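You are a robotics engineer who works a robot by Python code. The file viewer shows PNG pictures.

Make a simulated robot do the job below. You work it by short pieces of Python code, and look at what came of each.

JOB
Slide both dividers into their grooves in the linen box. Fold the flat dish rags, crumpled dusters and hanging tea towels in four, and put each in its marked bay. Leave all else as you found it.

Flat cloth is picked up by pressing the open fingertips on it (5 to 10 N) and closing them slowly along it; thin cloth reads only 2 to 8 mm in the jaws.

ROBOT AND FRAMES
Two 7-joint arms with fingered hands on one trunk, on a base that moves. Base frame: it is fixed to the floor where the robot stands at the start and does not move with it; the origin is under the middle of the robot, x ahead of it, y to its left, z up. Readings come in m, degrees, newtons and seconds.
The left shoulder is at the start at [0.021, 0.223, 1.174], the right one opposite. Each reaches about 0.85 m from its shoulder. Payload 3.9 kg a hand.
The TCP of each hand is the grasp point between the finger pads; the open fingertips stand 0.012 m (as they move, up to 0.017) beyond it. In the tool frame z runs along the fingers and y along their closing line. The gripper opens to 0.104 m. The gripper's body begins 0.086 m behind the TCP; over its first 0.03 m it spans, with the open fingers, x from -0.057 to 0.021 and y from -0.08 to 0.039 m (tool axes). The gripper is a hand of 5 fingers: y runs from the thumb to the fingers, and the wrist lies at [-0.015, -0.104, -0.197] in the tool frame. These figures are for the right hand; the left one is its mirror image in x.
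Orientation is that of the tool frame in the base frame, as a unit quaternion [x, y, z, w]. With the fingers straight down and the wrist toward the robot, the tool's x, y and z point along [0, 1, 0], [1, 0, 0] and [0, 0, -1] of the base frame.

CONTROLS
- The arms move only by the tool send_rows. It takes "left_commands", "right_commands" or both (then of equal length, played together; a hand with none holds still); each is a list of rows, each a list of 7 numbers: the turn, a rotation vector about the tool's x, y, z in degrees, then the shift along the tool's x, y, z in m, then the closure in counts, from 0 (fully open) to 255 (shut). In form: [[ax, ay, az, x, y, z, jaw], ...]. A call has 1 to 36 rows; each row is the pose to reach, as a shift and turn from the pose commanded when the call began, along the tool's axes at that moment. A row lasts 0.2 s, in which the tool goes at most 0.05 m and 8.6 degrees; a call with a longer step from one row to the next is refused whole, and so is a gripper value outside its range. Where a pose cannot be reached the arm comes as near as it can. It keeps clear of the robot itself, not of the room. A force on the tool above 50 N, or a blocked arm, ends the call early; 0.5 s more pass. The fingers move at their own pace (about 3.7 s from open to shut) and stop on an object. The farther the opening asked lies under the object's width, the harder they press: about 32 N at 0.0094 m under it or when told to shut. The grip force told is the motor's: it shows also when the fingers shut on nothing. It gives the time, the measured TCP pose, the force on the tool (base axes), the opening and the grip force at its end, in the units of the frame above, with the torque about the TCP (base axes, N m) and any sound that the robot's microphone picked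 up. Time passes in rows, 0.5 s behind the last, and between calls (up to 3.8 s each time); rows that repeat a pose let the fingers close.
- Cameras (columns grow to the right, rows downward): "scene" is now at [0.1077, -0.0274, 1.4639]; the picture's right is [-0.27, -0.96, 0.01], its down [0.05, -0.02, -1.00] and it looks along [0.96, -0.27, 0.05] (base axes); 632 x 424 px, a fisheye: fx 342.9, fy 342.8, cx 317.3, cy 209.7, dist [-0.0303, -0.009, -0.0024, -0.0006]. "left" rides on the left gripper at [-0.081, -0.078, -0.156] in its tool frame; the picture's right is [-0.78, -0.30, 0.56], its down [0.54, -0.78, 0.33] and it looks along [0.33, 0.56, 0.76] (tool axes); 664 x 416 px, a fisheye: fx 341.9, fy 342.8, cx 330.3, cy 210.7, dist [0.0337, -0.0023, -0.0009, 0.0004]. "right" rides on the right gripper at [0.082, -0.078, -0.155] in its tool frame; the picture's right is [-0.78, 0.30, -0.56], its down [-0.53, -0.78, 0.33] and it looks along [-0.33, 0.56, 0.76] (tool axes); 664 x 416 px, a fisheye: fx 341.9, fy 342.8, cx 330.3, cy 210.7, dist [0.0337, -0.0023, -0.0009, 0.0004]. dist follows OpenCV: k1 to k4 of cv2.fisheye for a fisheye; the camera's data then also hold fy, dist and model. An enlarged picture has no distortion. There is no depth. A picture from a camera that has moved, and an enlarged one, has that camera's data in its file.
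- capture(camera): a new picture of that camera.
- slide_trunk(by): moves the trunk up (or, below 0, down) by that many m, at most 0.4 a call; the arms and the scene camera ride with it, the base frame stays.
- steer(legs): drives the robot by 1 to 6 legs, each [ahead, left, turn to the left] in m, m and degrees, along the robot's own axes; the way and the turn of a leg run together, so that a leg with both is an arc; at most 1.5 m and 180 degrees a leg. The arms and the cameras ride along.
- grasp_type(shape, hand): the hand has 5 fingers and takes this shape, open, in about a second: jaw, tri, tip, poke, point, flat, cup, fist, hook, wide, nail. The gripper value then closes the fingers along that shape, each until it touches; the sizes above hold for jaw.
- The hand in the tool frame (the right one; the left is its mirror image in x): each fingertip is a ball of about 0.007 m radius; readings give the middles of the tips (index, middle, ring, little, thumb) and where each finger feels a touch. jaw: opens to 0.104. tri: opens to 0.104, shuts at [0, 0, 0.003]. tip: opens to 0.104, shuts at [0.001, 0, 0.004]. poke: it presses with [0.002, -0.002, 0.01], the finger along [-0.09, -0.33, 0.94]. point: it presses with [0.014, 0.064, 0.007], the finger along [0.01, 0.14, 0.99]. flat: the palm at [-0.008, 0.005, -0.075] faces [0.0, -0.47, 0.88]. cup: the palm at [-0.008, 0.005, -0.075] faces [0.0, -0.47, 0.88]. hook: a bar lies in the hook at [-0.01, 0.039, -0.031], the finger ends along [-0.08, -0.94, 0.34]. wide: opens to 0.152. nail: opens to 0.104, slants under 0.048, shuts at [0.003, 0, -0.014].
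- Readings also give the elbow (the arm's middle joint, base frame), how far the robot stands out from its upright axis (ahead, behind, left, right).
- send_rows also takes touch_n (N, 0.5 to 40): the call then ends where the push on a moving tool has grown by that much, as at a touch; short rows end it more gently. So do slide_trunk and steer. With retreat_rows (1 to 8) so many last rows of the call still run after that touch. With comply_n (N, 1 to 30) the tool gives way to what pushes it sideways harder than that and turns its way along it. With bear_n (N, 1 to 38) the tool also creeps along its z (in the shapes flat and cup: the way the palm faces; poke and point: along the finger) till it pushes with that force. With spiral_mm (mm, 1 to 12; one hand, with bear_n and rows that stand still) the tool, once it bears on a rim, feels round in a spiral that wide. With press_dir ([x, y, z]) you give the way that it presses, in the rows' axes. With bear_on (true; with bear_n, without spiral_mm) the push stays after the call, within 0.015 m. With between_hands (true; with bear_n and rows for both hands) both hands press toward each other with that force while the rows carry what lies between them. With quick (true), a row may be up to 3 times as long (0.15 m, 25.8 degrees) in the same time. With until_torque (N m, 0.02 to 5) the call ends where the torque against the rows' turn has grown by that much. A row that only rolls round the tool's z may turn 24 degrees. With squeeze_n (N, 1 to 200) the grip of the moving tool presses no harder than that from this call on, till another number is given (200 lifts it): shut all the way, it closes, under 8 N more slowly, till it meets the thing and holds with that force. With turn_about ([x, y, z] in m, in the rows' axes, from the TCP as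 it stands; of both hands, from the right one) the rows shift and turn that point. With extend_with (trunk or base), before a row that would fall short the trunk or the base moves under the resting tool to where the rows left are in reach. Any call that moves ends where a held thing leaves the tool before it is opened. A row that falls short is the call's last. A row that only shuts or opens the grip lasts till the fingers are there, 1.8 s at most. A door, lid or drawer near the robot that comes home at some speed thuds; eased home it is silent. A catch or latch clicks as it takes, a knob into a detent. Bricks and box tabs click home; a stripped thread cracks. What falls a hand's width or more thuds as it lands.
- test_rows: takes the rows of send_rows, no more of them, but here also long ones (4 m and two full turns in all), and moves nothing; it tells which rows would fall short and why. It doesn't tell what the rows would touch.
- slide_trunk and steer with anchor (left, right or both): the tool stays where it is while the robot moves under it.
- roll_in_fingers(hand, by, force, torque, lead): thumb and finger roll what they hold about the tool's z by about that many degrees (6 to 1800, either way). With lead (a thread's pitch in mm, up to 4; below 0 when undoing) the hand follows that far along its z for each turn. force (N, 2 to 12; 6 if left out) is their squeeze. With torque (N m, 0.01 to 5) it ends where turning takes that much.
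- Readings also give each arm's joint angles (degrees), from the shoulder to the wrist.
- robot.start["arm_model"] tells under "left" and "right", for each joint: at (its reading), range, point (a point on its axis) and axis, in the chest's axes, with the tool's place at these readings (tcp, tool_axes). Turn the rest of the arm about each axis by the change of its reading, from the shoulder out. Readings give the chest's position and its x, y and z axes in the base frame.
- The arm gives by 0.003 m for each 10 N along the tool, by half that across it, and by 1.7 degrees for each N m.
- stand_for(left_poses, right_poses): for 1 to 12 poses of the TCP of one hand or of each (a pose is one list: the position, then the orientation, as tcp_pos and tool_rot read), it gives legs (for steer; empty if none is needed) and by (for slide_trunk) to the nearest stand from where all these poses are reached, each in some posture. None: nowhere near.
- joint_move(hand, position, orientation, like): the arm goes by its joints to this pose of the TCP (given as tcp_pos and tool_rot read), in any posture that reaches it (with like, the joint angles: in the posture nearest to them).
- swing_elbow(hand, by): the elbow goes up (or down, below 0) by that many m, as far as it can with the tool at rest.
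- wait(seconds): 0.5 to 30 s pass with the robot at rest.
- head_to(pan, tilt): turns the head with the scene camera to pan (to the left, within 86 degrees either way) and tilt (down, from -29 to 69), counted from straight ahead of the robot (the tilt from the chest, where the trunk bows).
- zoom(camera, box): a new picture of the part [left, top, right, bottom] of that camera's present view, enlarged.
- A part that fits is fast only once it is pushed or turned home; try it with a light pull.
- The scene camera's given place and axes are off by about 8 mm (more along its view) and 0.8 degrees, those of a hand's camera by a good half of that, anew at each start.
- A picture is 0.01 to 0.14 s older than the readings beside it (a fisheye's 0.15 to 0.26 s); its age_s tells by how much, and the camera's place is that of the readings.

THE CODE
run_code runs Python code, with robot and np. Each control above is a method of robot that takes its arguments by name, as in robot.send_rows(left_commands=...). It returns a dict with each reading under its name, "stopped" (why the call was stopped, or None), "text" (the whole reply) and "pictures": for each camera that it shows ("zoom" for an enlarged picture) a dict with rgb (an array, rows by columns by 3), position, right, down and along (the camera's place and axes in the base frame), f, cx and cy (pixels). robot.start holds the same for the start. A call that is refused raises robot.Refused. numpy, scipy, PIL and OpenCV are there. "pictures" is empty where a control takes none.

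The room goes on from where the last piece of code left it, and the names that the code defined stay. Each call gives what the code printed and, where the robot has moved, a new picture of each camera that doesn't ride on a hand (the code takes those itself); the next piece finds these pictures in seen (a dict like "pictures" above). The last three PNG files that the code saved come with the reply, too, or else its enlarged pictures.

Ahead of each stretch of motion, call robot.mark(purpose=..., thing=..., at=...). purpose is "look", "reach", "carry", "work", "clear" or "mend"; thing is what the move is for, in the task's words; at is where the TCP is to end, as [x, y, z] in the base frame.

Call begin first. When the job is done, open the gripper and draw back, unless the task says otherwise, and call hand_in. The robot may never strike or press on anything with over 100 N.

Request:
begin()

```text
The code runs in /workdir/runs/start0.
t: 0.0
left_tcp_pos: [0.485, 0.1374, 1.448]
left_tool_rot: [0.706, 0.708, 0.0, 0.0]
left_wrist_force: [0.0, 0.0, 0.0]
left_moment: [0.0, 0.0, 0.0]
left_gripper_width: 0.1037
left_grasp_force: 0.1
left_shape: jaw
left_fingertips: [[-0.0061, 0.0582, 0.0032], [0.011, 0.0593, 0.0041], [0.0281, 0.0601, 0.0003], [0.0429, 0.0569, -0.0194], [0.0, -0.0596, 0.0019]]
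left_joint angles: [151.0, 14.2, -106.2, 45.4, 112.3, -97.5, 29.8]
left_elbow: [0.193, 0.285, 1.447]
right_tcp_pos: [0.4179, -0.2505, 1.4512]
right_tool_rot: [0.708, 0.707, 0.001, -0.001]
right_wrist_force: [0.0, 0.0, 0.0]
right_moment: [0.0, 0.0, 0.0]
right_gripper_width: 0.1037
right_grasp_force: 0.1
right_shape: jaw
right_fingertips: [[0.0057, 0.0579, 0.0035], [-0.0109, 0.0589, 0.0047], [-0.0281, 0.059, 0.0001], [-0.0432, 0.0572, -0.0192], [-0.0002, -0.0593, 0.0016]]
right_joint angles: [-21.3, 146.7, 74.0, 62.7, 111.4, -101.9, 28.3]
right_elbow: [0.14, -0.387, 1.432]
trunk travel left (down, up): [-0.289, 0.102]
robot x, y, heading: [-0.0012, 0.001, 0.0]
stands out: [0.56, 0.37, 0.36, 0.46]
chest position: [-0.018, -0.0007, 1.1748]
chest axes: [[0.9992, 0.0, -0.0396], [0.0, 1.0, 0.0006], [0.0396, -0.0006, 0.9992]]
head pan, tilt: [-15.7, -5.1]
at 0 s; pictures: scene
```

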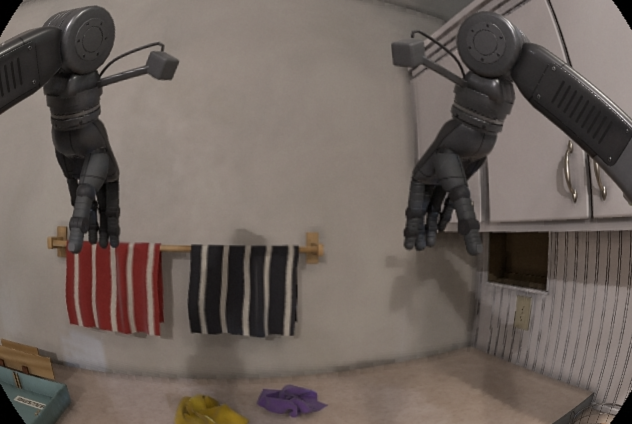

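```python
import numpy as np, json
print(robot.start.keys())
print({k:v for k,v in robot.start.items() if k not in ('pictures','text')})
robot.mark(purpose="look", thing="worktop with linen box and cloths", at=[0.485,0.1374,1.448])
r=robot.head_to(pan=0,tilt=35)
print(r['text'])
p=r['pictures']['scene']
print({k:v for k,v in p.items() if k!='rgb'})
```

```text
dict_keys(['stopped', 'text', 't', 'left_tcp_pos', 'left_tool_rot', 'left_wrist_force', 'left_moment', 'left_gripper_width', 'left_grasp_force', 'left_shape', 'left_fingertips', 'left_joint angles', 'left_elbow', 'right_tcp_pos', 'right_tool_rot', 'right_wrist_force', 'right_moment', 'right_gripper_width', 'right_grasp_force', 'right_shape', 'right_fingertips', 'right_joint angles', 'right_elbow', 'trunk travel left (down, up)', 'robot x, y, heading', 'stands out', 'chest position', 'chest axes', 'head pan, tilt', 'pictures', 'arm_model'])
{'stopped': None, 't': 0.0, 'left_tcp_pos': [0.485, 0.1374, 1.448], 'left_tool_rot': [0.706, 0.708, 0.0, 0.0], 'left_wrist_force': [0.0, 0.0, 0.0], 'left_moment': [0.0, 0.0, 0.0], 'left_gripper_width': 0.1037, 'left_grasp_force': 0.1, 'left_shape': 'jaw', 'left_fingertips': [[-0.0061, 0.0582, 0.0032], [0.011, 0.0593, 0.0041], [0.0281, 0.0601, 0.0003], [0.0429, 0.0569, -0.0194], [0.0, -0.0596, 0.0019]], 'left_joint angles': [151.0, 14.2, -106.2, 45.4, 112.3, -97.5, 29.8], 'left_elbow': [0.193, 0.285, 1.447], 'right_tcp_pos': [0.4179, -0.2505, 1.4512], 'right_tool_rot': [0.708, 0.707, 0.001, -0.001], 'right_wrist_force': [0.0, 0.0, 0.0], 'right_moment': [0.0, 0.0, 0.0], 'right_gripper_width': 0.1037, 'right_grasp_force': 0.1, 'right_shape': 'jaw', 'right_fingertips': [[0.0057, 0.0579, 0.0035], [-0.0109, 0.0589, 0.0047], [-0.0281, 0.059, 0.0001], [-0.0432, 0.0572, -0.0192], [-0.0002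, -0.0593, 0.0016]], 'right_joint angles': [-21.3, 146.7, 74.0, 62.7, 111.4, -101.9, 28.3], 'right_elbow': [0.14, -0.387, 1.432], 'trunk travel left (down, up)': [-0.289, 0.102], 'robot x, y, heading': [-0.0012, 0.001, 0.0], 'stands out': [0.56, 0.37, 0.36, 0.46], 'chest position': [-0.018, -0.0007, 1.1748], 'chest axes': [[0.9992, 0.0, -0.0396], [0.0, 1.0, 0.0006], [0.0396, -0.0006, 0.9992]], 'head pan, tilt': [-15.7, -5.1], 'arm_model': {'left': {'at': [151.03, 14.22, -106.2, 45.42, 112.25, -97.49, 29.79], 'range': [[-66.0, 170.0], [-23.0, 147.0], [-147.0, 147.0], [2.0, 144.0], [-164.0, 164.0], [-115.0, 115.0], [-172.0, 172.0]], 'point': [[0.0393, 0.1543, 0.0005], [0.0393, 0.2238, 0.0005], [0.0853, 0.248, 0.0838], [0.2, 0.2858, 0.2798], [0.2582, 0.255, 0.3534], [0.3784, 0.1542, 0.4864], [0.4133, 0.1542, 0.4439]], 'axis': [[0.0, -1.0, 0.0006], [-0.8752, 0.0003, 0.4838], [-0.4689, -0.2462, -0.8482], [0.8073, 0.2702, -0.5247], [-0.5844, 0.4901, -0.6467], [-0.382, -0.8693, -0.3136], [-0.6336, -0.0007, 0.7737]], 'slides': [False, False, False, False, False, False, False], 'tcp': [0.4908, 0.1392, 0.2936], 'tool_axes': [[-0.0027, 1.0, -0.0013], [0.9992, 0.0027, 0.0404], [0.0404, -0.0012, -0.9992]]}, 'right': {'at': [-21.27, 146.66, 73.95, 62.68, 111.38, -101.86, 28.26], 'range': [[-66.0, 170.0], [-23.0, 147.0], [-147.0, 147.0], [2.0, 144.0], [-164.0, 164.0], [-115.0, 115.0], [-172.0, 172.0]], 'point': [[0.0392, -0.1528, 0.0007], [0.0392, -0.2223, 0.0007], [0.069, -0.2763, 0.0773], [0.1473, -0.3861, 0.2638], [0.2006, -0.3586, 0.3423], [0.3112, -0.2637, 0.4874], [0.346, -0.2637, 0.4448]], 'axis': [[0.0, -1.0, 0.0006], [-0.9321, 0.0003, 0.3621], [0.3025, -0.5491, 0.7791], [-0.8408, 0.2313, 0.4895], [0.5378, 0.4615, 0.7056], [0.3648, -0.8819, 0.2987], [0.6333, -0.0002, -0.7739]],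 'slides': [False, False, False, False, False, False, False], 'tcp': [0.4235, -0.2487, 0.2945], 'tool_axes': [[0.0019, 1.0, 0.0014], [0.9992, -0.002, 0.04], [0.04, 0.0013, -0.9992]]}}}
t: 1.5
left_tcp_pos: [0.4851, 0.1377, 1.4482]
left_tool_rot: [0.706, 0.708, 0.0, 0.0]
left_wrist_force: [0.0, -0.1, -0.1]
left_moment: [0.01, 0.0, -0.01]
left_gripper_width: 0.1037
left_grasp_force: 0.1
left_shape: jaw
left_fingertips: [[-0.0061, 0.0582, 0.0032], [0.011, 0.0593, 0.0041], [0.0281, 0.0601, 0.0003], [0.0429, 0.0569, -0.0194], [0.0, -0.0596, 0.0019]]
left_joint angles: [151.0, 14.1, -106.2, 45.2, 112.2, -97.6, 29.6]
left_elbow: [0.193, 0.284, 1.447]
right_tcp_pos: [0.4181, -0.2502, 1.4511]
right_tool_rot: [0.708, 0.707, 0.001, -0.001]
right_wrist_force: [0.1, 0.1, 0.0]
right_moment: [-0.01, 0.01, -0.01]
right_gripper_width: 0.1037
right_grasp_force: 0.1
right_shape: jaw
right_fingertips: [[0.0057, 0.0579, 0.0035], [-0.0109, 0.0589, 0.0047], [-0.0281, 0.059, 0.0001], [-0.0432, 0.0572, -0.0192], [-0.0002, -0.0593, 0.0016]]
right_joint angles: [-21.3, 146.7, 74.0, 62.6, 111.4, -101.9, 28.3]
right_elbow: [0.14, -0.387, 1.432]
trunk travel left (down, up): [-0.289, 0.102]
robot x, y, heading: [-0.0012, 0.001, 0.0]
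stands out: [0.56, 0.37, 0.36, 0.46]
chest position: [-0.018, -0.0007, 1.1748]
chest axes: [[0.9992, 0.0, -0.0396], [0.0, 1.0, 0.0006], [0.0396, -0.0006, 0.9992]]
head pan, tilt: [-0.1, 34.9]
Traceback (most recent call last):
  File "code1", line 7, in <module>
    p=r['pictures']['scene']
      ~~~~~~~~~~~~~^^^^^^^^^
KeyError: 'scene'
at 1 s; pictures: scene
```

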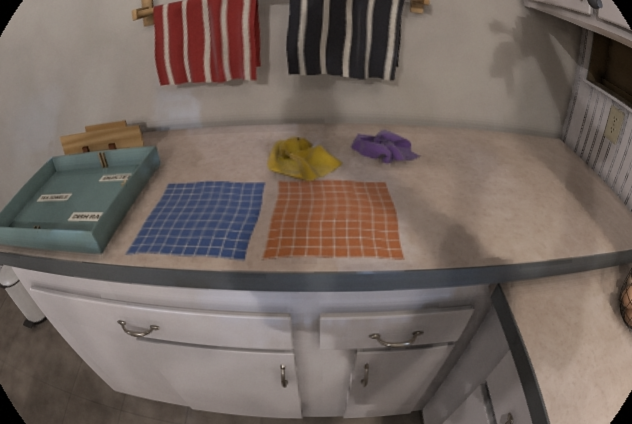

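```python
from PIL import Image
import cv2, os
print(os.getcwd())
def save(p,name,scale=1):
    im=Image.fromarray(np.asarray(p['rgb']).astype(np.uint8))
    if scale!=1: im=im.resize((int(im.width*scale),int(im.height*scale)),Image.LANCZOS)
    im.save(name)
def meta(p): return {k:(np.round(v,4).tolist() if isinstance(v,(list,np.ndarray,tuple)) else v) for k,v in p.items() if k!='rgb'}
S0=seen['scene']; print(meta(S0))
S00=robot.start['pictures']['scene']; print(meta(S00))
r=robot.capture(camera='left'); L0=r['pictures']['left']; print(meta(L0)); save(L0,'l.png',1.5)
r=robot.capture(camera='right'); R0=r['pictures']['right']; save(R0,'r.png',1.5)
r=robot.zoom(camera='scene',box=[0,110,180,260]); print(r['text']); Z=r['pictures']['zoom']; print(meta(Z), Z['rgb'].shape); save(Z,'z.png')
```

```text
/workdir/runs/start0
{'position': [0.1074, -0.001, 1.393], 'right': [-0.0015, -1.0, -0.0006], 'down': [-0.6044, 0.0014, -0.7967], 'along': [0.7967, -0.0009, -0.6044], 'f': 342.9, 'cx': 317.3, 'cy': 209.7, 'fy': 342.8, 'dist': [-0.0303, -0.009, -0.0024, -0.0006], 'model': 'fisheye', 'age_s': 0.245}
{'position': [0.1077, -0.0274, 1.4639], 'right': [-0.2706, -0.9626, 0.0101], 'down': [0.0468, -0.0237, -0.9986], 'along': [0.9616, -0.2698, 0.0515], 'f': 342.9, 'cx': 317.3, 'cy': 209.7, 'fy': 342.8, 'dist': [-0.0303, -0.009, -0.0024, -0.0006], 'model': 'fisheye', 'age_s': 0.237}
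{'position': [0.4069, 0.0563, 1.6037], 'right': [-0.295, -0.7764, -0.5569], 'down': [-0.7783, 0.5333, -0.3313], 'along': [0.5543, 0.3357, -0.7616], 'f': 341.9, 'cx': 330.3, 'cy': 210.7, 'fy': 342.8, 'dist': [0.0337, -0.0023, -0.0009, 0.0004], 'model': 'fisheye', 'age_s': 0.167}
1.66 times; it has an f, cx and cy of its own
{'position': [0.1074, -0.001, 1.393], 'right': [-0.0015, -1.0, -0.0006], 'down': [-0.6044, 0.0014, -0.7967], 'along': [0.7967, -0.0009, -0.6044], 'f': 570.4, 'cx': 875.2, 'cy': 387.5, 'age_s': 0.245} (632, 632, 3)
at 1 s; pictures: l.png, r.png, z.png
```

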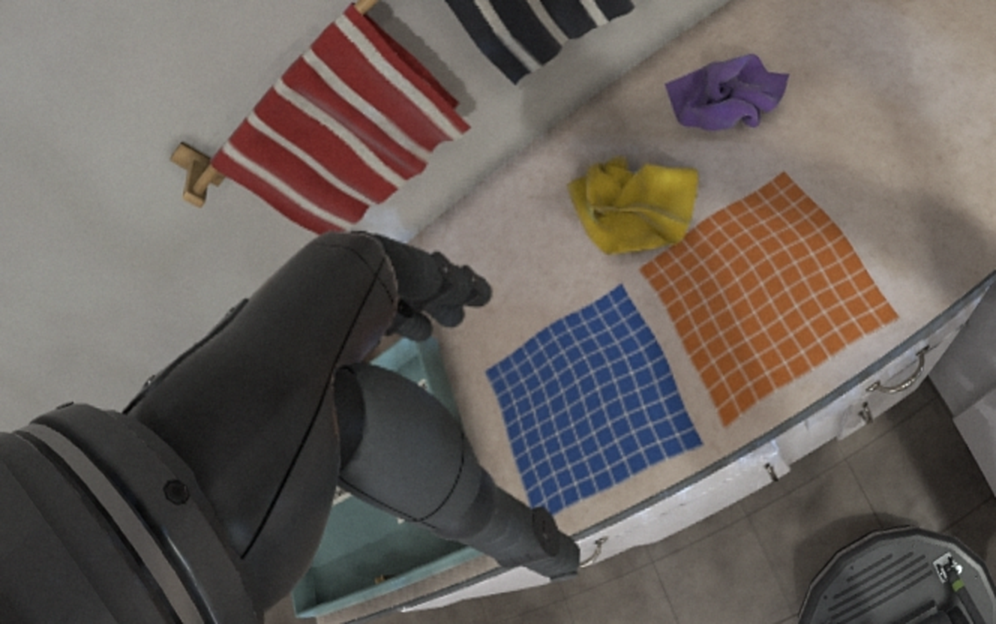

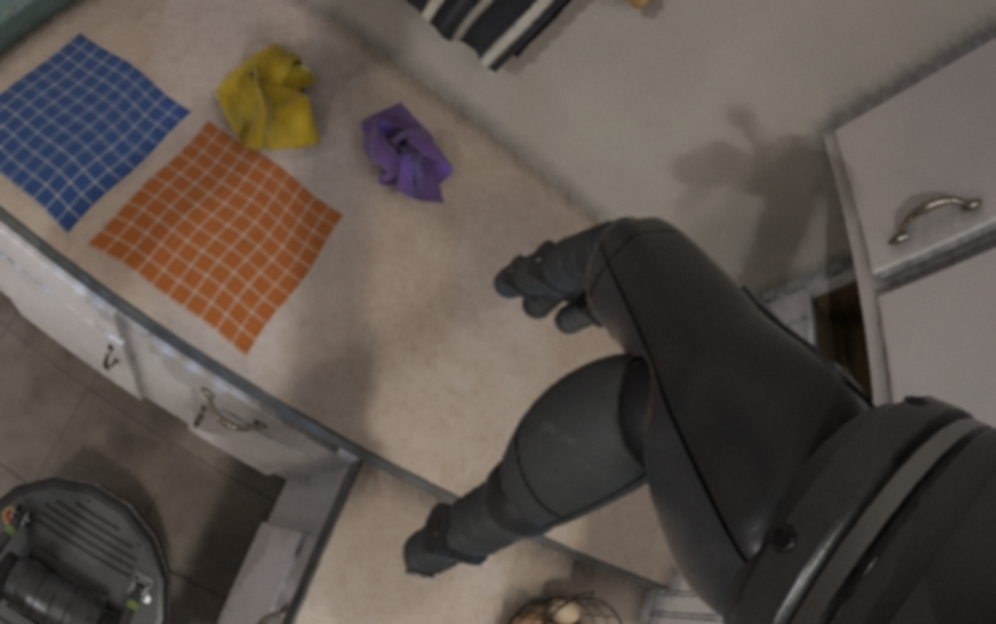

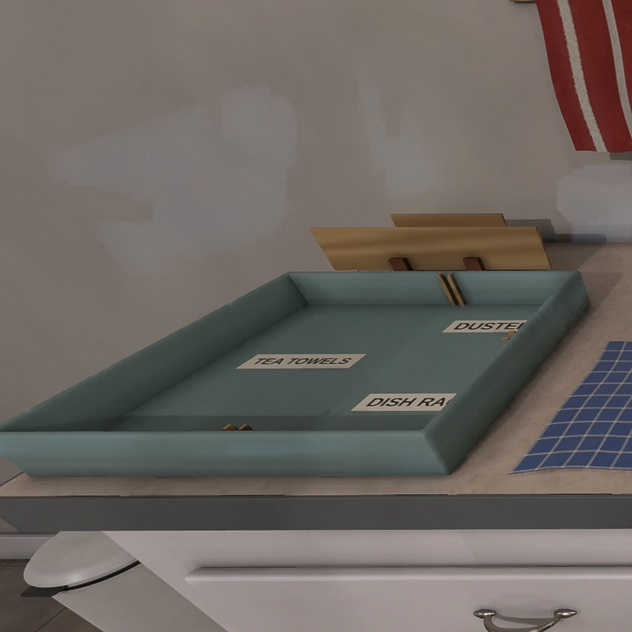

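```python
from scipy.spatial.transform import Rotation as Rot
from scipy.optimize import least_squares
np.set_printoptions(precision=4,suppress=True,linewidth=150)
def camR(p): 
    M=np.array([p['right'],p['down'],p['along']],float).T
    u,s,vt=np.linalg.svd(M); return u@vt
def ray(p,uv):
    u,v=uv; fx=p['f']; fy=p.get('fy',fx)
    x=(u-p['cx'])/fx; y=(v-p['cy'])/fy
    if p.get('model')=='fisheye':
        k=p['dist']; td=np.hypot(x,y); th=td
        for i in range(20):
            f=th*(1+k[0]*th**2+k[1]*th**4+k[2]*th**6+k[3]*th**8)-td
            df=1+3*k[0]*th**2+5*k[1]*th**4+7*k[2]*th**6+9*k[3]*th**8
            th-=f/df
        d=np.array([x/max(td,1e-9)*np.sin(th),y/max(td,1e-9)*np.sin(th),np.cos(th)])
    else:
        d=np.array([x,y,1.]); d/=np.linalg.norm(d)
    return np.array(p['position'],float),camR(p)@d
def proj(p,X):
    X=np.atleast_2d(np.asarray(X,float)); c=(X-np.array(p['position']))@camR(p)
    fx=p['f']; fy=p.get('fy',fx)
    if p.get('model')=='fisheye':
        k=p['dist']; r=np.hypot(c[:,0],c[:,1]); th=np.arctan2(r,c[:,2])
        td=th*(1+k[0]*th**2+k[1]*th**4+k[2]*th**6+k[3]*th**8); s=td/np.maximum(r,1e-9)
        return np.c_[p['cx']+fx*c[:,0]*s,p['cy']+fy*c[:,1]*s]
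    return np.c_[p['cx']+fx*c[:,0]/c[:,2],p['cy']+fy*c[:,1]/c[:,2]]
def onz(p,uv,z):
    o,d=ray(p,uv); return o+d*(z-o[2])/d[2]
def onx(p,uv,x):
    o,d=ray(p,uv); return o+d*(x-o[0])/d[0]
def ony(p,uv,y):
    o,d=ray(p,uv); return o+d*(y-o[1])/d[1]
def tri(*obs):
    A=np.zeros((3,3));b=np.zeros(3);rs=[]
    for p,uv in obs:
        o,d=ray(p,uv);M=np.eye(3)-np.outer(d,d);A+=M;b+=M@o;rs.append((o,d))
    X=np.linalg.solve(A,b)
    return X,[round(float(np.linalg.norm(np.cross(X-o,d))),4) for o,d in rs]
def ortho(p,x0,x1,y0,y1,z,res=0.001,name=None,grid=0.05):
    # top view: up = +x, left = +y
    xs=np.arange(x1,x0,-res); ys=np.arange(y1,y0,-res)
    Xg,Yg=np.meshgrid(xs,ys,indexing='ij')
    P=np.c_[Xg.ravel(),Yg.ravel(),np.full(Xg.size,z)]
    uv=proj(p,P).astype(np.float32)
    im=cv2.remap(np.asarray(p['rgb']).astype(np.uint8),uv[:,0].reshape(Xg.shape),uv[:,1].reshape(Xg.shape),cv2.INTER_CUBIC)
    raw=im.copy()
    if grid:
        ov=im.copy()
        for x in np.arange(np.ceil(x0/grid)*grid,x1,grid):
            r_=int(round((x1-x)/res)); cv2.line(ov,(0,r_),(im.shape[1],r_),(255,255,255),1)
        for y in np.arange(np.ceil(y0/grid)*grid,y1,grid):
            c_=int(round((y1-y)/res)); cv2.line(ov,(c_,0),(c_,im.shape[0]),(255,255,255),1)
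        im=cv2.addWeighted(ov,0.25,im,0.75,0)
        for x in np.arange(np.ceil(x0/grid)*grid,x1,grid):
            r_=int(round((x1-x)/res)); cv2.putText(im,'%.2f'%x,(2,r_-2),cv2.FONT_HERSHEY_SIMPLEX,0.4,(255,255,0),1)
        for y in np.arange(np.ceil(y0/grid)*grid,y1,grid):
            c_=int(round((y1-y)/res)); cv2.putText(im,'%.2f'%y,(c_+2,12),cv2.FONT_HERSHEY_SIMPLEX,0.4,(0,255,255),1)
    if name: Image.fromarray(im).save(name)
    return raw
s=1/1.5
def u15(a,b): return ((a+0.5)/1.5-0.5,(b+0.5)/1.5-0.5)
for nm,a,b,c in [('or NL',(263,258),(725,425),(91,243)),('or NR',(404,259),(898,318),(246,353)),('or FR',(386,182),(784,171),(342,215)),('or FL',(279,181),(641,269),(208,123)),('bl NR',(245,259),(703,444),(68,230)),('bl FR',(265,183),(622,284),(189,111)),('bl FL',(168,183),(486,372),(80,34)),('purple tip',(420,156),(789,74),(442,202))]:
    print(nm,tri((S0,a),(L0,u15(*b)),(R0,u15(*c))),tri((L0,u15(*b)),(R0,u15(*c))))
save(S0,'s.png',2); save(S00,'s0.png',2)
```

```text
or NL (array([0.5463, 0.1033, 0.9525]), [0.0061, 0.0022, 0.0055]) (array([0.5438, 0.1034, 0.9655]), [0.0019, 0.0019])
or NR (array([ 0.5398, -0.1526,  0.9547]), [0.008, 0.0023, 0.0067]) (array([ 0.5384, -0.1472,  0.9669]), [0.002, 0.002])
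or FR (array([ 0.8037, -0.1604,  0.9527]), [0.009, 0.0026, 0.0069]) (array([ 0.7977, -0.1544,  0.9648]), [0.0015, 0.0015])
or FL (array([0.8019, 0.0968, 0.956 ]), [0.0071, 0.0029, 0.0055]) (array([0.7966, 0.0982, 0.9658]), [0.002, 0.002])
bl NR (array([0.5389, 0.1374, 0.9579]), [0.0084, 0.0034, 0.0073]) (array([0.5357, 0.1368, 0.9747]), [0.0028, 0.0028])
bl FR (array([0.8004, 0.1328, 0.9534]), [0.0093, 0.0028, 0.008]) (array([0.7901, 0.1322, 0.9721]), [0.0025, 0.0025])
bl FL (array([0.8023, 0.3892, 0.9558]), [0.0068, 0.0053, 0.0054]) (array([0.7982, 0.3884, 0.963 ]), [0.004, 0.004])
purple tip (array([ 0.9489, -0.2879,  0.95  ]), [0.0078, 0.0014, 0.0068]) (array([ 0.9381, -0.2794,  0.9647]), [0.0015, 0.0015])
at 1 s; pictures: s.png, s0.png
```

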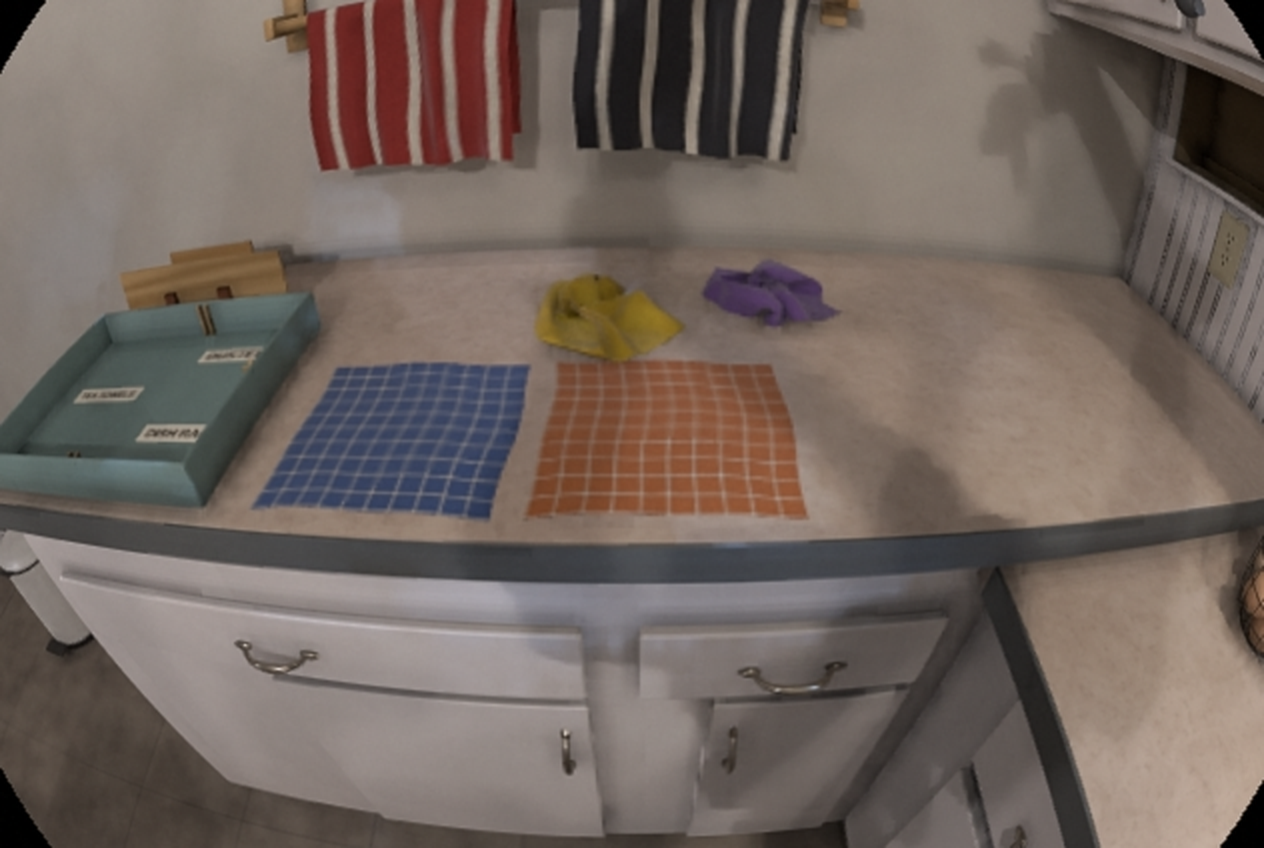

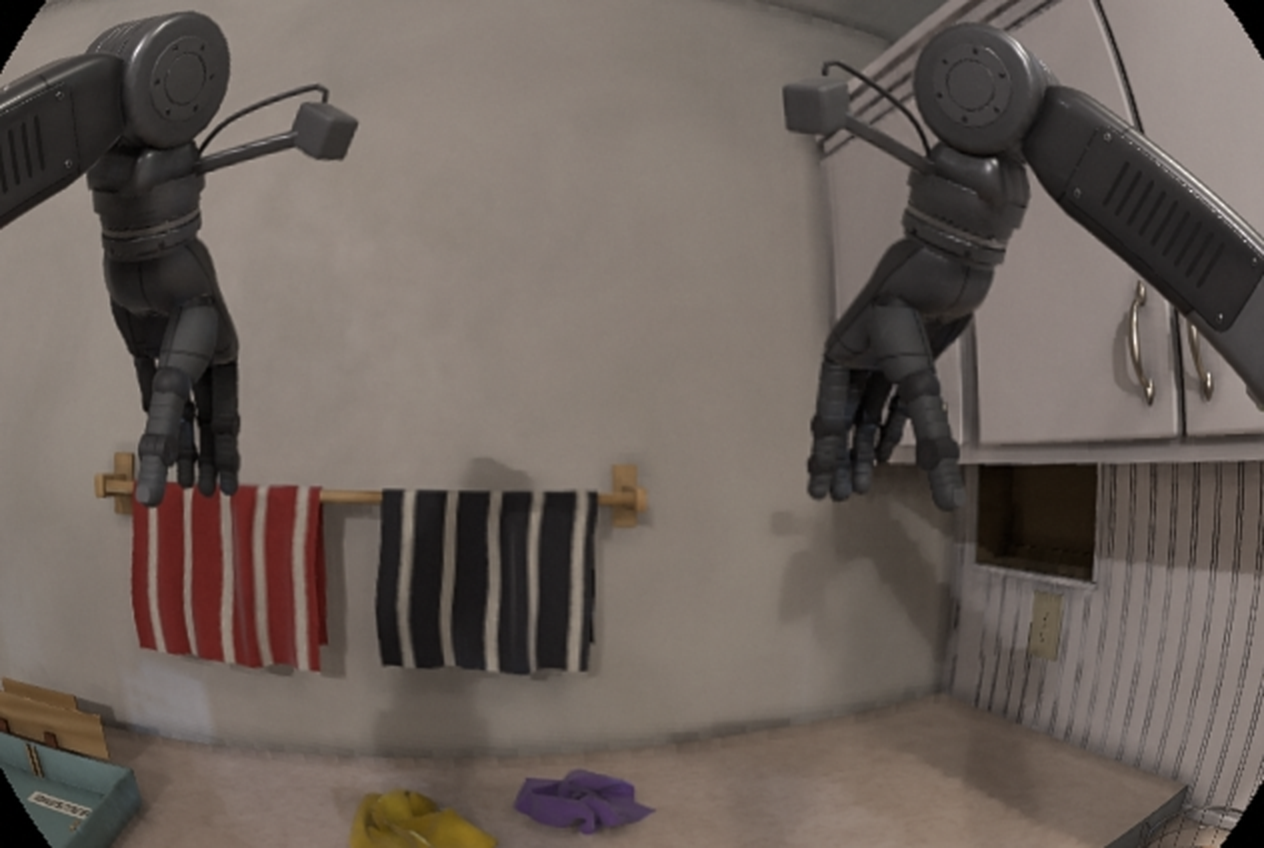

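```python
robot.mark(purpose="look", thing="linen box and dividers", at=[0.485,0.1374,1.448])
r=robot.head_to(pan=40,tilt=27)
r=robot.capture(camera='scene'); S1=r['pictures']['scene']; print(meta(S1)); save(S1,'s.png',2)
```

```text
{'position': [0.0884, 0.0641, 1.4073], 'right': [0.6434, -0.7651, -0.026], 'down': [-0.3832, -0.2925, -0.8761], 'along': [0.6627, 0.5737, -0.4814], 'f': 342.9, 'cx': 317.3, 'cy': 209.7, 'fy': 342.8, 'dist': [-0.0303, -0.009, -0.0024, -0.0006], 'model': 'fisheye', 'age_s': 0.253}
at 3 s; pictures: scene, s.png
```

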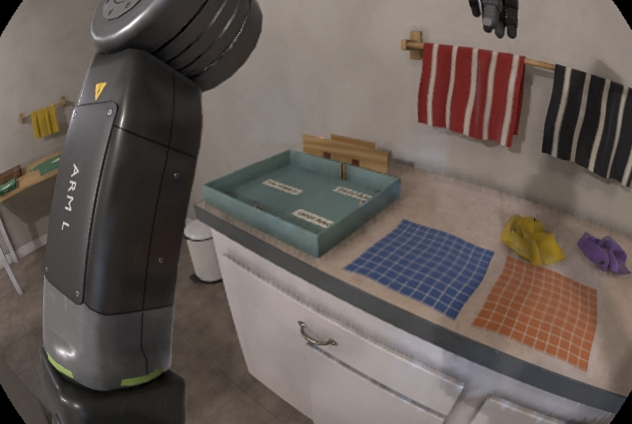

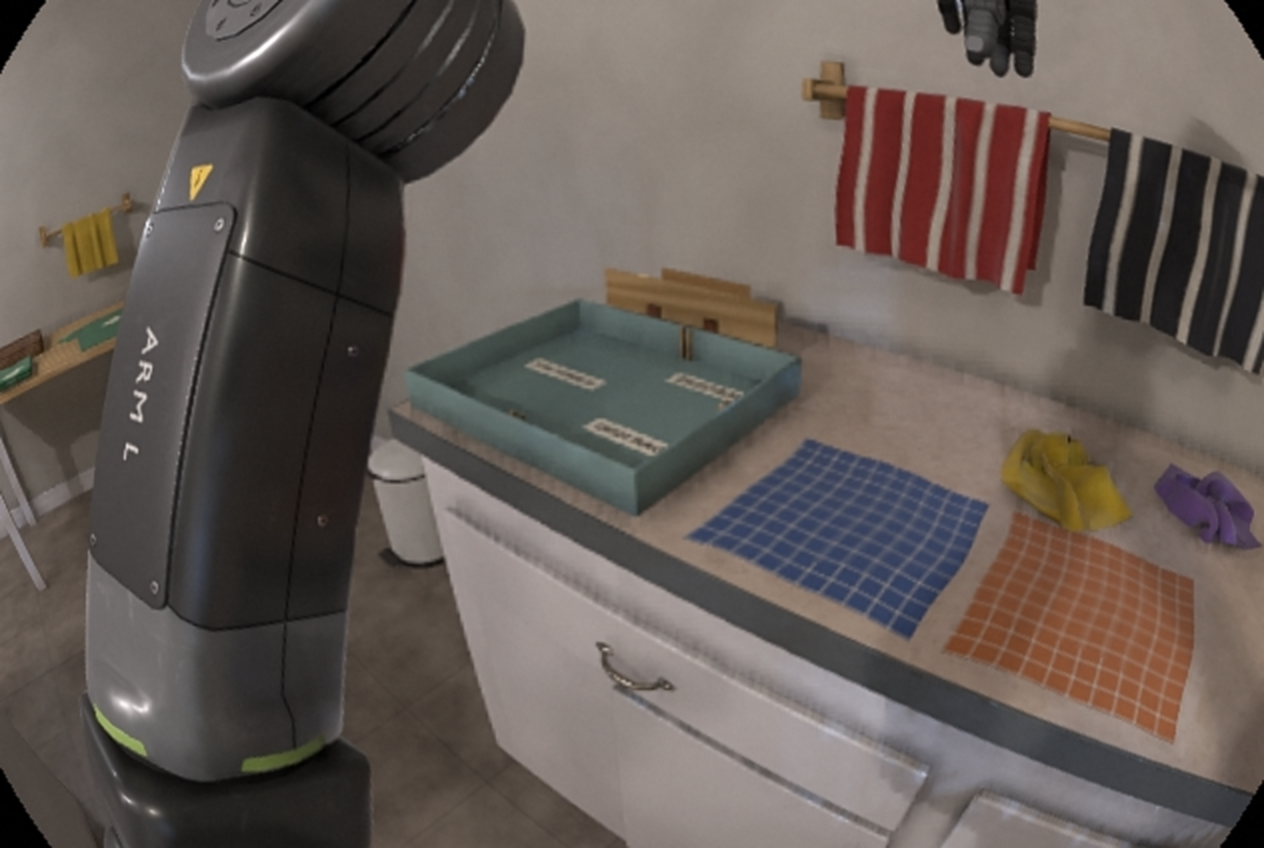

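```python
def zoom(cam,box,name=None):
    r=robot.zoom(camera=cam,box=list(box)); z=r['pictures']['zoom']
    if name: save(z,name)
    return z
Z1=zoom('scene',[195,100,415,270],'z1.png')
Z2=zoom('scene',[295,115,405,205],'z2.png')
Z3=zoom('scene',[0,85,110,215],'z3.png')
print(meta(Z1),meta(Z2))
```

```text
{'position': [0.0884, 0.0641, 1.4073], 'right': [0.6434, -0.7651, -0.026], 'down': [-0.3832, -0.2925, -0.8761], 'along': [0.6627, 0.5737, -0.4814], 'f': 908.6, 'cx': 354.2, 'cy': 390.1, 'age_s': 0.253} {'position': [0.0884, 0.0641, 1.4073], 'right': [0.6434, -0.7651, -0.026], 'down': [-0.3832, -0.2925, -0.8761], 'along': [0.6627, 0.5737, -0.4814], 'f': 1876.1, 'cx': 125.6, 'cy': 602.1, 'age_s': 0.253}
at 3 s; pictures: z1.png, z2.png, z3.png
```

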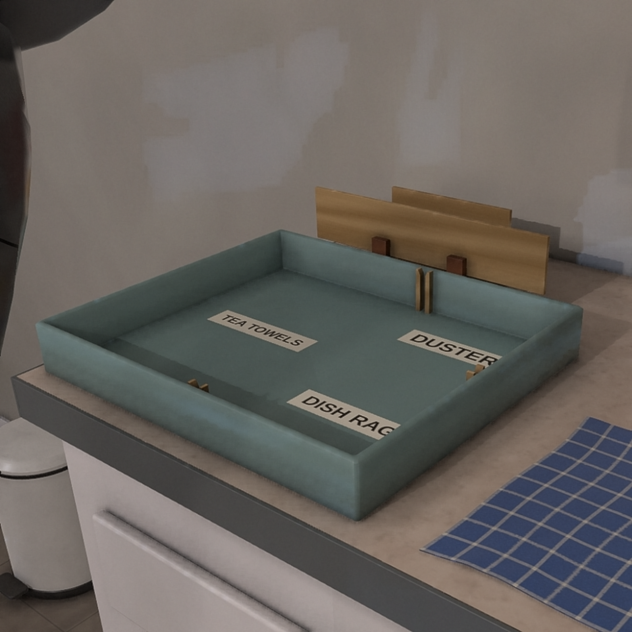

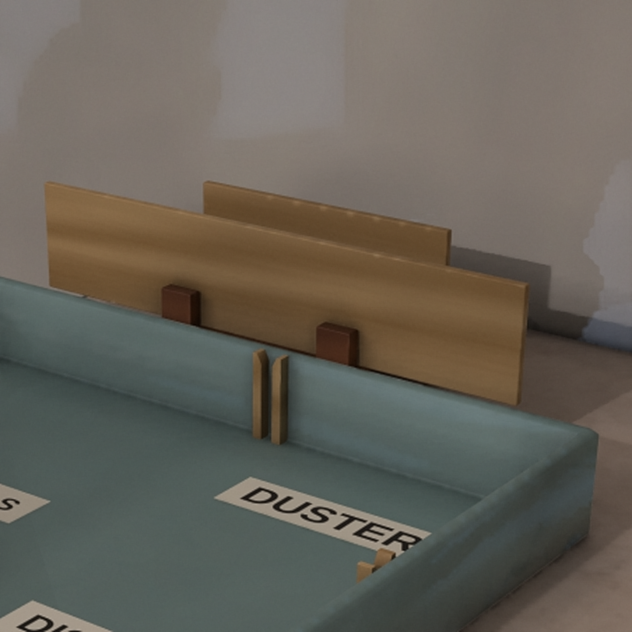

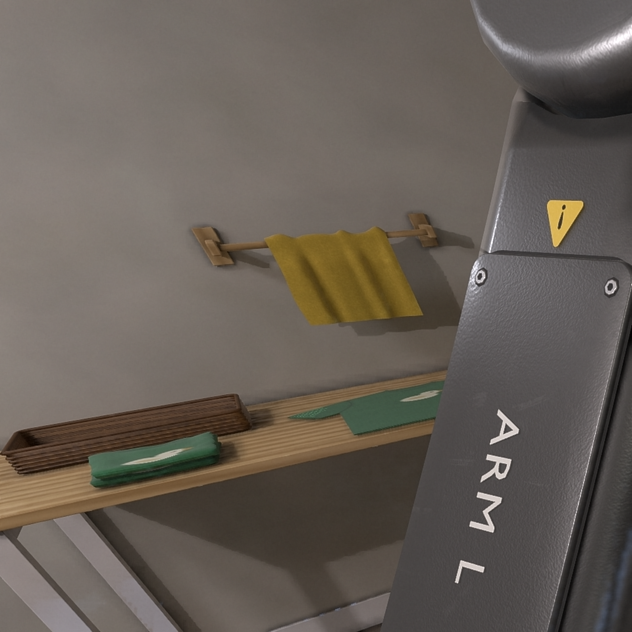

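```python
H=0.96
for nm,uv in [('bl NL',(419,550)),('bl FL',(591,417))]: print(nm,onz(Z1,uv,H+0.002))
for nm,uv in [('NRb',(358,520)),('FRb',(579,358)),('NLb',(44,370))]: print(nm,onz(Z1,uv,H))
for h in (0.05,0.06,0.07):
    print(h,[onz(Z1,uv,H+h) for uv in [(37,323),(280,230),(583,307),(358,458)]])
print('tri NRtop',tri((Z1,(358,458)),(Z,(425,433))))
print('tri FRtop',tri((Z1,(583,307)),(Z,(580,271))))
print('tri FLtop',tri((Z1,(280,230)),(Z,(287,273))))
print('long top L',tri((Z1,(316,187)),(Z,(310,228))),'R',tri((Z1,(549,235)),(Z,(538,227))))
print('short top L',tri((Z1,(392,187)),(Z,(390,214))),'R',tri((Z1,(511,209)),(Z,(503,213))))
print('table corner',onz(Z1,(12,376),H))
def u2(a,b): return ((a+0.5)/2-0.5,(b+0.5)/2-0.5)
print('red BL',tri((S1,u2(838,244)),(S00,u2(140,648)),(S0,u2(320,169))))
print('red BR',tri((S1,u2(1021,293)),(S00,u2(321,671)),(S0,u2(514,160)),(L0,u15(470,127))))
print('red TR',tri((S1,u2(1050,113)),(S00,u2(321,487)),(L0,u15(352,6))))
print('red TL',tri((S1,u2(848,87)),(S00,u2(135,484)),(L0,u15(211,165))))
print('blk BL',tri((S1,u2(1085,303)),(S00,u2(381,665)),(S0,u2(578,149)),(L0,u15(517,85))))
print('blk BR',tri((S00,u2(589,671)),(S0,u2(790,160)),(R0,u15(490,70))))
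for uv in [(640,250),(1120,278),(640,545),(1200,505),(100,515)]: print(uv,onz(S0,u2(*uv),H))
ortho(S0,0.4,1.25,-1.0,1.0,H,res=0.0016,name='o.png',grid=0.1);
```

```text
bl NL [0.5363 0.3908 0.962 ]
bl FL [0.7978 0.3808 0.962 ]
NRb [0.5385 0.4538 0.96  ]
FRb [0.9063 0.4505 0.96  ]
NLb [0.5341 0.8946 0.96  ]
0.05 [array([0.543 , 0.9047, 1.01  ]), array([0.9171, 0.9051, 1.01  ]), array([0.926 , 0.4614, 1.01  ]), array([0.5509, 0.4626, 1.01  ])]
0.06 [array([0.5315, 0.8835, 1.02  ]), array([0.8963, 0.8839, 1.02  ]), array([0.9049, 0.4514, 1.02  ]), array([0.5393, 0.4526, 1.02  ])]
0.07 [array([0.5201, 0.8623, 1.03  ]), array([0.8754, 0.8627, 1.03  ]), array([0.8839, 0.4414, 1.03  ]), array([0.5276, 0.4425, 1.03  ])]
tri NRtop (array([0.556 , 0.4686, 0.9997]), [0.0046, 0.0046])
tri FRtop (array([0.9806, 0.4879, 0.9793]), [0.0043, 0.0043])
tri FLtop (array([0.9359, 0.9255, 0.9971]), [0.0036, 0.0036])
long top L (array([1.0248, 0.9365, 1.0348]), [0.003, 0.003]) R (array([1.0781, 0.59  , 1.0168]), [0.0046, 0.0046])
short top L (array([1.1074, 0.8632, 1.0276]), [0.0027, 0.0027]) R (array([1.1491, 0.6886, 1.015 ]), [0.0037, 0.0037])
table corner [0.5048 0.9102 0.96  ]
red BL (array([1.1311, 0.509 , 1.1339]), [0.003, 0.003, 0.0034])
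red BR (array([1.0817, 0.1791, 1.1363]), [0.0065, 0.0095, 0.0079, 0.0102])
red TR (array([1.0745, 0.1668, 1.4097]), [0.0018, 0.0115, 0.0097])
red TL (array([1.0644, 0.4713, 1.4053]), [0.0034, 0.0119, 0.0092])
blk BL (array([1.0674, 0.0815, 1.1531]), [0.0044, 0.0069, 0.0066, 0.0079])
blk BR (array([ 1.0591, -0.2194,  1.1454]), [0.0086, 0.008, 0.0148])
(640, 250) [ 1.1295 -0.0102  0.96  ]
(1120, 278) [ 1.152  -0.9854  0.96  ]
(640, 545) [ 0.5021 -0.0055  0.96  ]
(1200, 505) [ 0.5105 -0.6677  0.96  ]
(100, 515) [0.5032 0.598  0.96  ]
at 3 s; pictures: o.png
```

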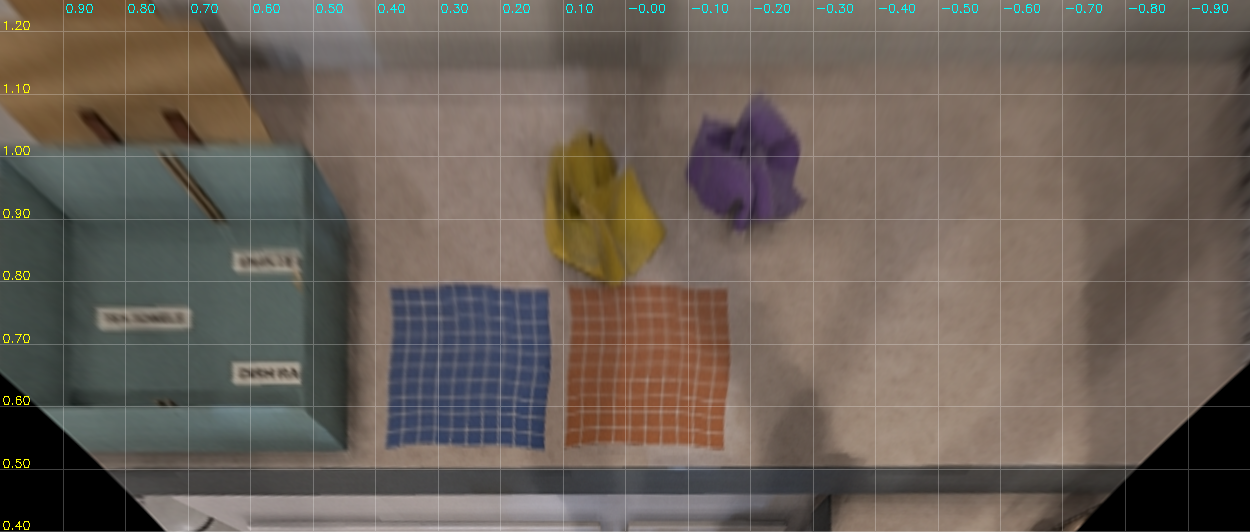

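```python
ZL=zoom('left',[480,260,664,416],'z1.png'); ZR=zoom('right',[0,220,240,416],'z2.png')
print('handle L drawer',tri((S0,u2(275,672)),(S1,u2(628,686)),(L0,u15(597,555))))
print('handle R drawer',tri((S0,u2(795,692)),(R0,u15(226,421)),(L0,u15(905,384))))
print('door handle',tri((S0,u2(568,770)),(R0,u15(109,367)),(L0,u15(776,478))))
print('side counter corner',tri((S0,u2(1000,568)),(R0,u15(362,460))))
for z in (0.2,0.3,0.4):
    print(z,[onz(R0,u15(*uv),z) for uv in [(45,480),(90,484),(140,520),(168,585)]],[onz(L0,u15(*uv),z) for uv in [(800,615),(830,560),(880,529),(950,537)]])
q=[0.7071,0.7071,0,0]
for P in ([[0.97,0.71,1.06]+q],[[1.03,0.71,1.06]+q],[[0.97,0.0,0.97]+q],[[0.6,0.0,0.97]+q]):
    print(P,robot.stand_for(left_poses=P)['text'])
```

```text
handle L drawer (array([0.4874, 0.4322, 0.726 ]), [0.0068, 0.0058, 0.009])
handle R drawer (array([ 0.492 , -0.1736,  0.72  ]), [0.0085, 0.0075, 0.0026])
door handle (array([0.493 , 0.0951, 0.5012]), [0.0051, 0.0073, 0.0034])
side counter corner (array([ 0.5054, -0.3657,  0.9052]), [0.0073, 0.0073])
0.2 [array([0.2101, 0.1668, 0.2   ]), array([0.2652, 0.061 , 0.2   ]), array([ 0.2537, -0.0912,  0.2   ]), array([ 0.1415, -0.2221,  0.2   ])] [array([0.1667, 0.1975, 0.2   ]), array([0.2592, 0.0746, 0.2   ]), array([ 0.265 , -0.0693,  0.2   ]), array([ 0.1524, -0.2164,  0.2   ])]
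0.3 [array([0.2193, 0.143 , 0.3   ]), array([0.2705, 0.0447, 0.3   ]), array([ 0.2598, -0.0967,  0.3   ]), array([ 0.1556, -0.2183,  0.3   ])] [array([0.1838, 0.1875, 0.3   ]), array([0.2698, 0.0733, 0.3   ]), array([ 0.2751, -0.0604,  0.3   ]), array([ 0.1705, -0.1969,  0.3   ])]
0.4 [array([0.2285, 0.1192, 0.4   ]), array([0.2758, 0.0284, 0.4   ]), array([ 0.2659, -0.1021,  0.4   ]), array([ 0.1697, -0.2145,  0.4   ])] [array([0.201 , 0.1774, 0.4   ]), array([0.2803, 0.072 , 0.4   ]), array([ 0.2853, -0.0514,  0.4   ]), array([ 0.1887, -0.1775,  0.4   ])]
[[0.97, 0.71, 1.06, 0.7071, 0.7071, 0, 0]] legs: [[0.225, 0.525, 0.0], [0.0, 0.0, -30.0]]
by: 0.0
[[1.03, 0.71, 1.06, 0.7071, 0.7071, 0, 0]] legs: [[0.225, 0.6, 0.0], [0.0, 0.0, -60.0]]
by: 0.0
[[0.97, 0.0, 0.97, 0.7071, 0.7071, 0, 0]] legs: [[0.225, -0.075, 0.0], [0.0, 0.0, -30.0]]
by: -0.1
[[0.6, 0.0, 0.97, 0.7071, 0.7071, 0, 0]] legs: []
by: -0.1
at 3 s; pictures: scene, z1.png, z2.png
```

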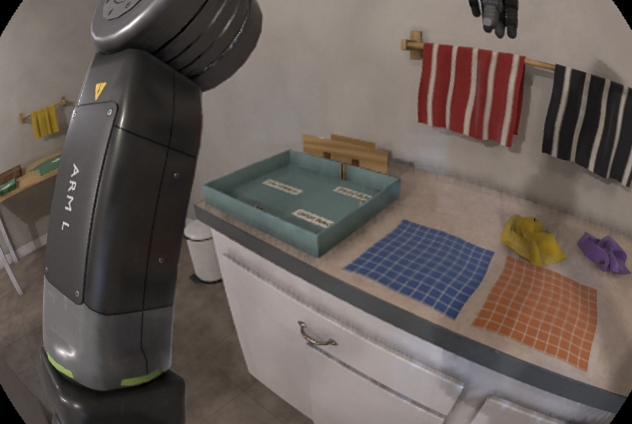

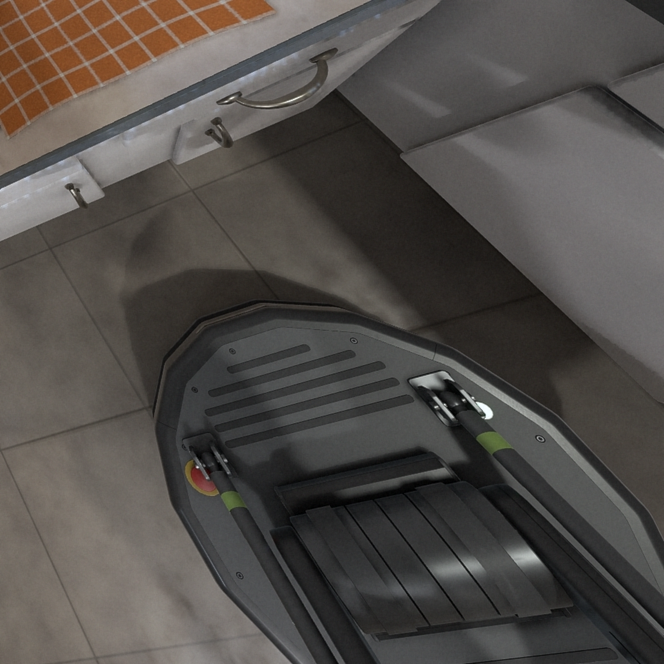

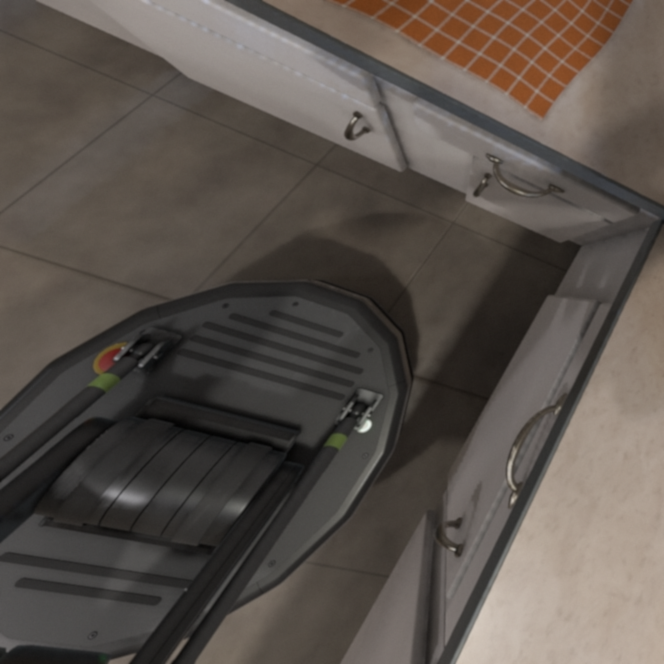

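```python
AM=robot.start['arm_model']
def rotm(ax,a):
    K=np.array([[0,-ax[2],ax[1]],[ax[2],0,-ax[0]],[-ax[1],ax[0],0]]); return np.eye(3)+np.sin(a)*K+(1-np.cos(a))*K@K
class Arm:
    def __init__(s,m):
        s.at=np.array(m['at']); s.rng=np.array(m['range']); s.pt=np.array(m['point']); s.ax=np.array(m['axis']); s.ax/=np.linalg.norm(s.ax,axis=1)[:,None]
        s.tcp=np.array(m['tcp']); u,_,vt=np.linalg.svd(np.array(m['tool_axes']).T); s.R=u@vt
    def fk(s,q,full=False):
        R=np.eye(3); t=np.zeros(3); pts=[];axs=[]
        for i in range(7):
            pts.append(R@s.pt[i]+t); axs.append(R@s.ax[i])
            Ri=rotm(s.ax[i],np.radians(q[i]-s.at[i])); t=t+R@(s.pt[i]-Ri@s.pt[i]); R=R@Ri
        p=R@s.tcp+t
        if full: return p,R@s.R,np.array(pts),np.array(axs)
        return p,R@s.R
    def ik(s,p,R,q0,iters=60,center=0.02):
        q=np.array(q0,float); mid=s.rng.mean(1); half=(s.rng[:,1]-s.rng[:,0])/2
        for it in range(iters):
            pc,Rc,pts,axs=s.fk(q,True)
            e=np.r_[p-pc,0.3*Rot.from_matrix(R@Rc.T).as_rotvec()]
            J=np.r_[np.cross(axs,pc-pts).T,0.3*axs.T]
            Jp=J.T@np.linalg.inv(J@J.T+1e-4*np.eye(6))
            x=(q-mid)/half
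            dq=Jp@e+(np.eye(7)-Jp@J)@(-center*10*x**5 if it<iters-10 else 0*x)
            n=np.abs(dq).max()
            if n>0.3: dq*=0.3/n
            q=np.clip(q+np.degrees(dq),s.rng[:,0]+1,s.rng[:,1]-1)
            if center==0 and np.linalg.norm(e)<1e-4: break
        pc,Rc=s.fk(q)
        return q,np.linalg.norm(p-pc),np.degrees(Rot.from_matrix(R@Rc.T).magnitude())
ARM={h:Arm(AM[h]) for h in ('left','right')}
ST=dict(robot.start)
def Rz(a): return Rot.from_euler('z',a,degrees=True).as_matrix()
def Ry(a): return Rot.from_euler('y',a,degrees=True).as_matrix()
def Rx(a): return Rot.from_euler('x',a,degrees=True).as_matrix()
RD=np.array([[0,1,0],[1,0,0],[0,0,-1.]]).T
def ori(yaw=0,pitch=0,roll=0):
    # yaw about z; pitch>0 tips the fingers toward tool +y (away from the wrist); roll about the closing line
    return Rz(yaw)@Ry(-pitch)@Rx(roll)@RD
def chest(st=None):
    st=st or ST
    u,_,vt=np.linalg.svd(np.array(st['chest axes']).T); return np.array(st['chest position']),u@vt
def chest_at(x,y,hd,dz=0,bow=2.27,fx=-0.017):
    return np.array([x,y,0])+Rz(hd)@np.array([fx,-0.0017,1.1748+dz]),Rz(hd)@Ry(bow)
def solve(h,p,R,ch=None,q0=None,**k):
    c,Rc=ch or chest()
    q0=ST[h+'_joint angles'] if q0 is None else q0
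    q,e,a=ARM[h].ik(Rc.T@(np.array(p)-c),Rc.T@R,q0,**k)
    el=Rc@ARM[h].fk(q,True)[2][3]+c
    return q,e,a,el
for h in ARM:
    print(h,ARM[h].fk(np.zeros(7),True))
rng=np.random.default_rng(0)
def multi(h,p,R,ch,n=12):
    out=[]
    for i in range(n):
        q0=ARM[h].rng[:,0]+rng.random(7)*(ARM[h].rng[:,1]-ARM[h].rng[:,0])
        q,e,a,el=solve(h,p,R,ch,q0)
        if e<0.002 and a<1: out.append((q.round(0),el.round(2)))
    return out
for o in multi('left',[0.97,0.71,1.05],ori(0),chest_at(0.2,0.55,-30)): print(o)
print()
for o in multi('left',[0.72,0.645,1.02],ori(-90),chest_at(0.2,0.55,-30)): print(o)
print()
for o in multi('left',[0.6,0.1,0.97],ori(0),chest_at(0.1,0,0)): print(o)
```

```text
left (array([ 0.0047,  0.2083, -0.8499]), array([[ 0.    ,  0.799 , -0.6013],
       [ 1.    , -0.0004, -0.0004],
       [-0.0006, -0.6013, -0.799 ]]), array([[ 0.0393,  0.1543,  0.0005],
       [ 0.0393,  0.2238,  0.0004],
       [ 0.0394,  0.2238, -0.0978],
       [ 0.0596,  0.2237, -0.3271],
       [ 0.0397,  0.2236, -0.4238],
       [ 0.0398,  0.2235, -0.6295],
       [ 0.0399,  0.2234, -0.6845]]), array([[ 0.    , -1.    ,  0.0006],
       [ 1.    ,  0.    ,  0.0006],
       [-0.0007,  0.0005,  1.    ],
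       [-0.0001, -1.    ,  0.0005],
       [-0.0006,  0.0006,  1.    ],
       [ 0.    , -1.    ,  0.0006],
       [-0.0006,  0.0006,  1.    ]]))
right (array([ 0.0046, -0.2079, -0.8497]), array([[ 0.0002,  0.799 , -0.6013],
       [ 1.    , -0.0005, -0.0004],
       [-0.0006, -0.6013, -0.799 ]]), array([[ 0.0392, -0.1528,  0.0007],
       [ 0.0392, -0.2223,  0.0007],
       [ 0.0393, -0.2224, -0.0976],
       [ 0.0595, -0.2226, -0.3269],
       [ 0.0396, -0.2226, -0.4237],
       [ 0.0397, -0.2227, -0.6293],
       [ 0.0397, -0.2227, -0.6843]]), array([[ 0.    , -1.    ,  0.0006],
       [-1.    ,  0.0001, -0.0007],
       [ 0.0007, -0.0007, -1.    ],
       [-0.0001, -1.    ,  0.0006],
       [ 0.0007, -0.0006, -1.    ],
       [-0.0001, -1.    ,  0.0006],
       [ 0.0006, -0.0007, -1.    ]]))
(array([100.,  -4.,  88.,  70., -74., -65., -40.]), array([0.61, 0.57, 1.22]))
(array([ 99.,  -4.,  87.,  70., -73., -66., -40.]), array([0.61, 0.56, 1.22]))
(array([112.,  -3., 108.,  70., -91., -52., -42.]), array([0.6 , 0.58, 1.28]))
(array([  97.,   62.,  -84.,   70., -114.,   71., -141.]), array([0.62, 0.89, 1.19]))
(array([  99.,   62.,  -87.,   70., -113.,   71., -141.]), array([0.62, 0.89, 1.2 ]))
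(array([ -45.,  129.,   28.,   70.,  -81.,   47., -137.]), array([0.6 , 0.86, 1.31]))
(array([ -45.,  130.,   27.,   70.,  -80.,   46., -137.]), array([0.6 , 0.86, 1.31]))
(array([-46., 128.,  31.,  70.,  97., -48.,  43.]), array([0.6 , 0.87, 1.3 ]))
(array([-46., 129.,  29.,  70.,  98., -47.,  43.]), array([0.6 , 0.86, 1.3 ]))

(array([ 56.,  80., -41., 107., -71.,  74., 144.]), array([0.55, 0.98, 1.14]))
(array([ 44.,  76., -26., 107., 106., -78., -35.]), array([0.55, 0.97, 1.12]))
(array([ 97.,  83., -88., 107., -65.,  67., 141.]), array([0.54, 0.98, 1.18]))
(array([-28., 103.,  30., 107., 126., -58., -45.]), array([0.54, 0.98, 1.24]))

(array([ 120.,   29., -126.,  111., -116.,   57.,  -87.]), array([0.39, 0.36, 1.3 ]))
(array([  41.,    1.,  -21.,  111.,    1., -113.,   22.]), array([0.34, 0.22, 0.93]))
at 3 s; pictures: none, as the robot has not moved
```

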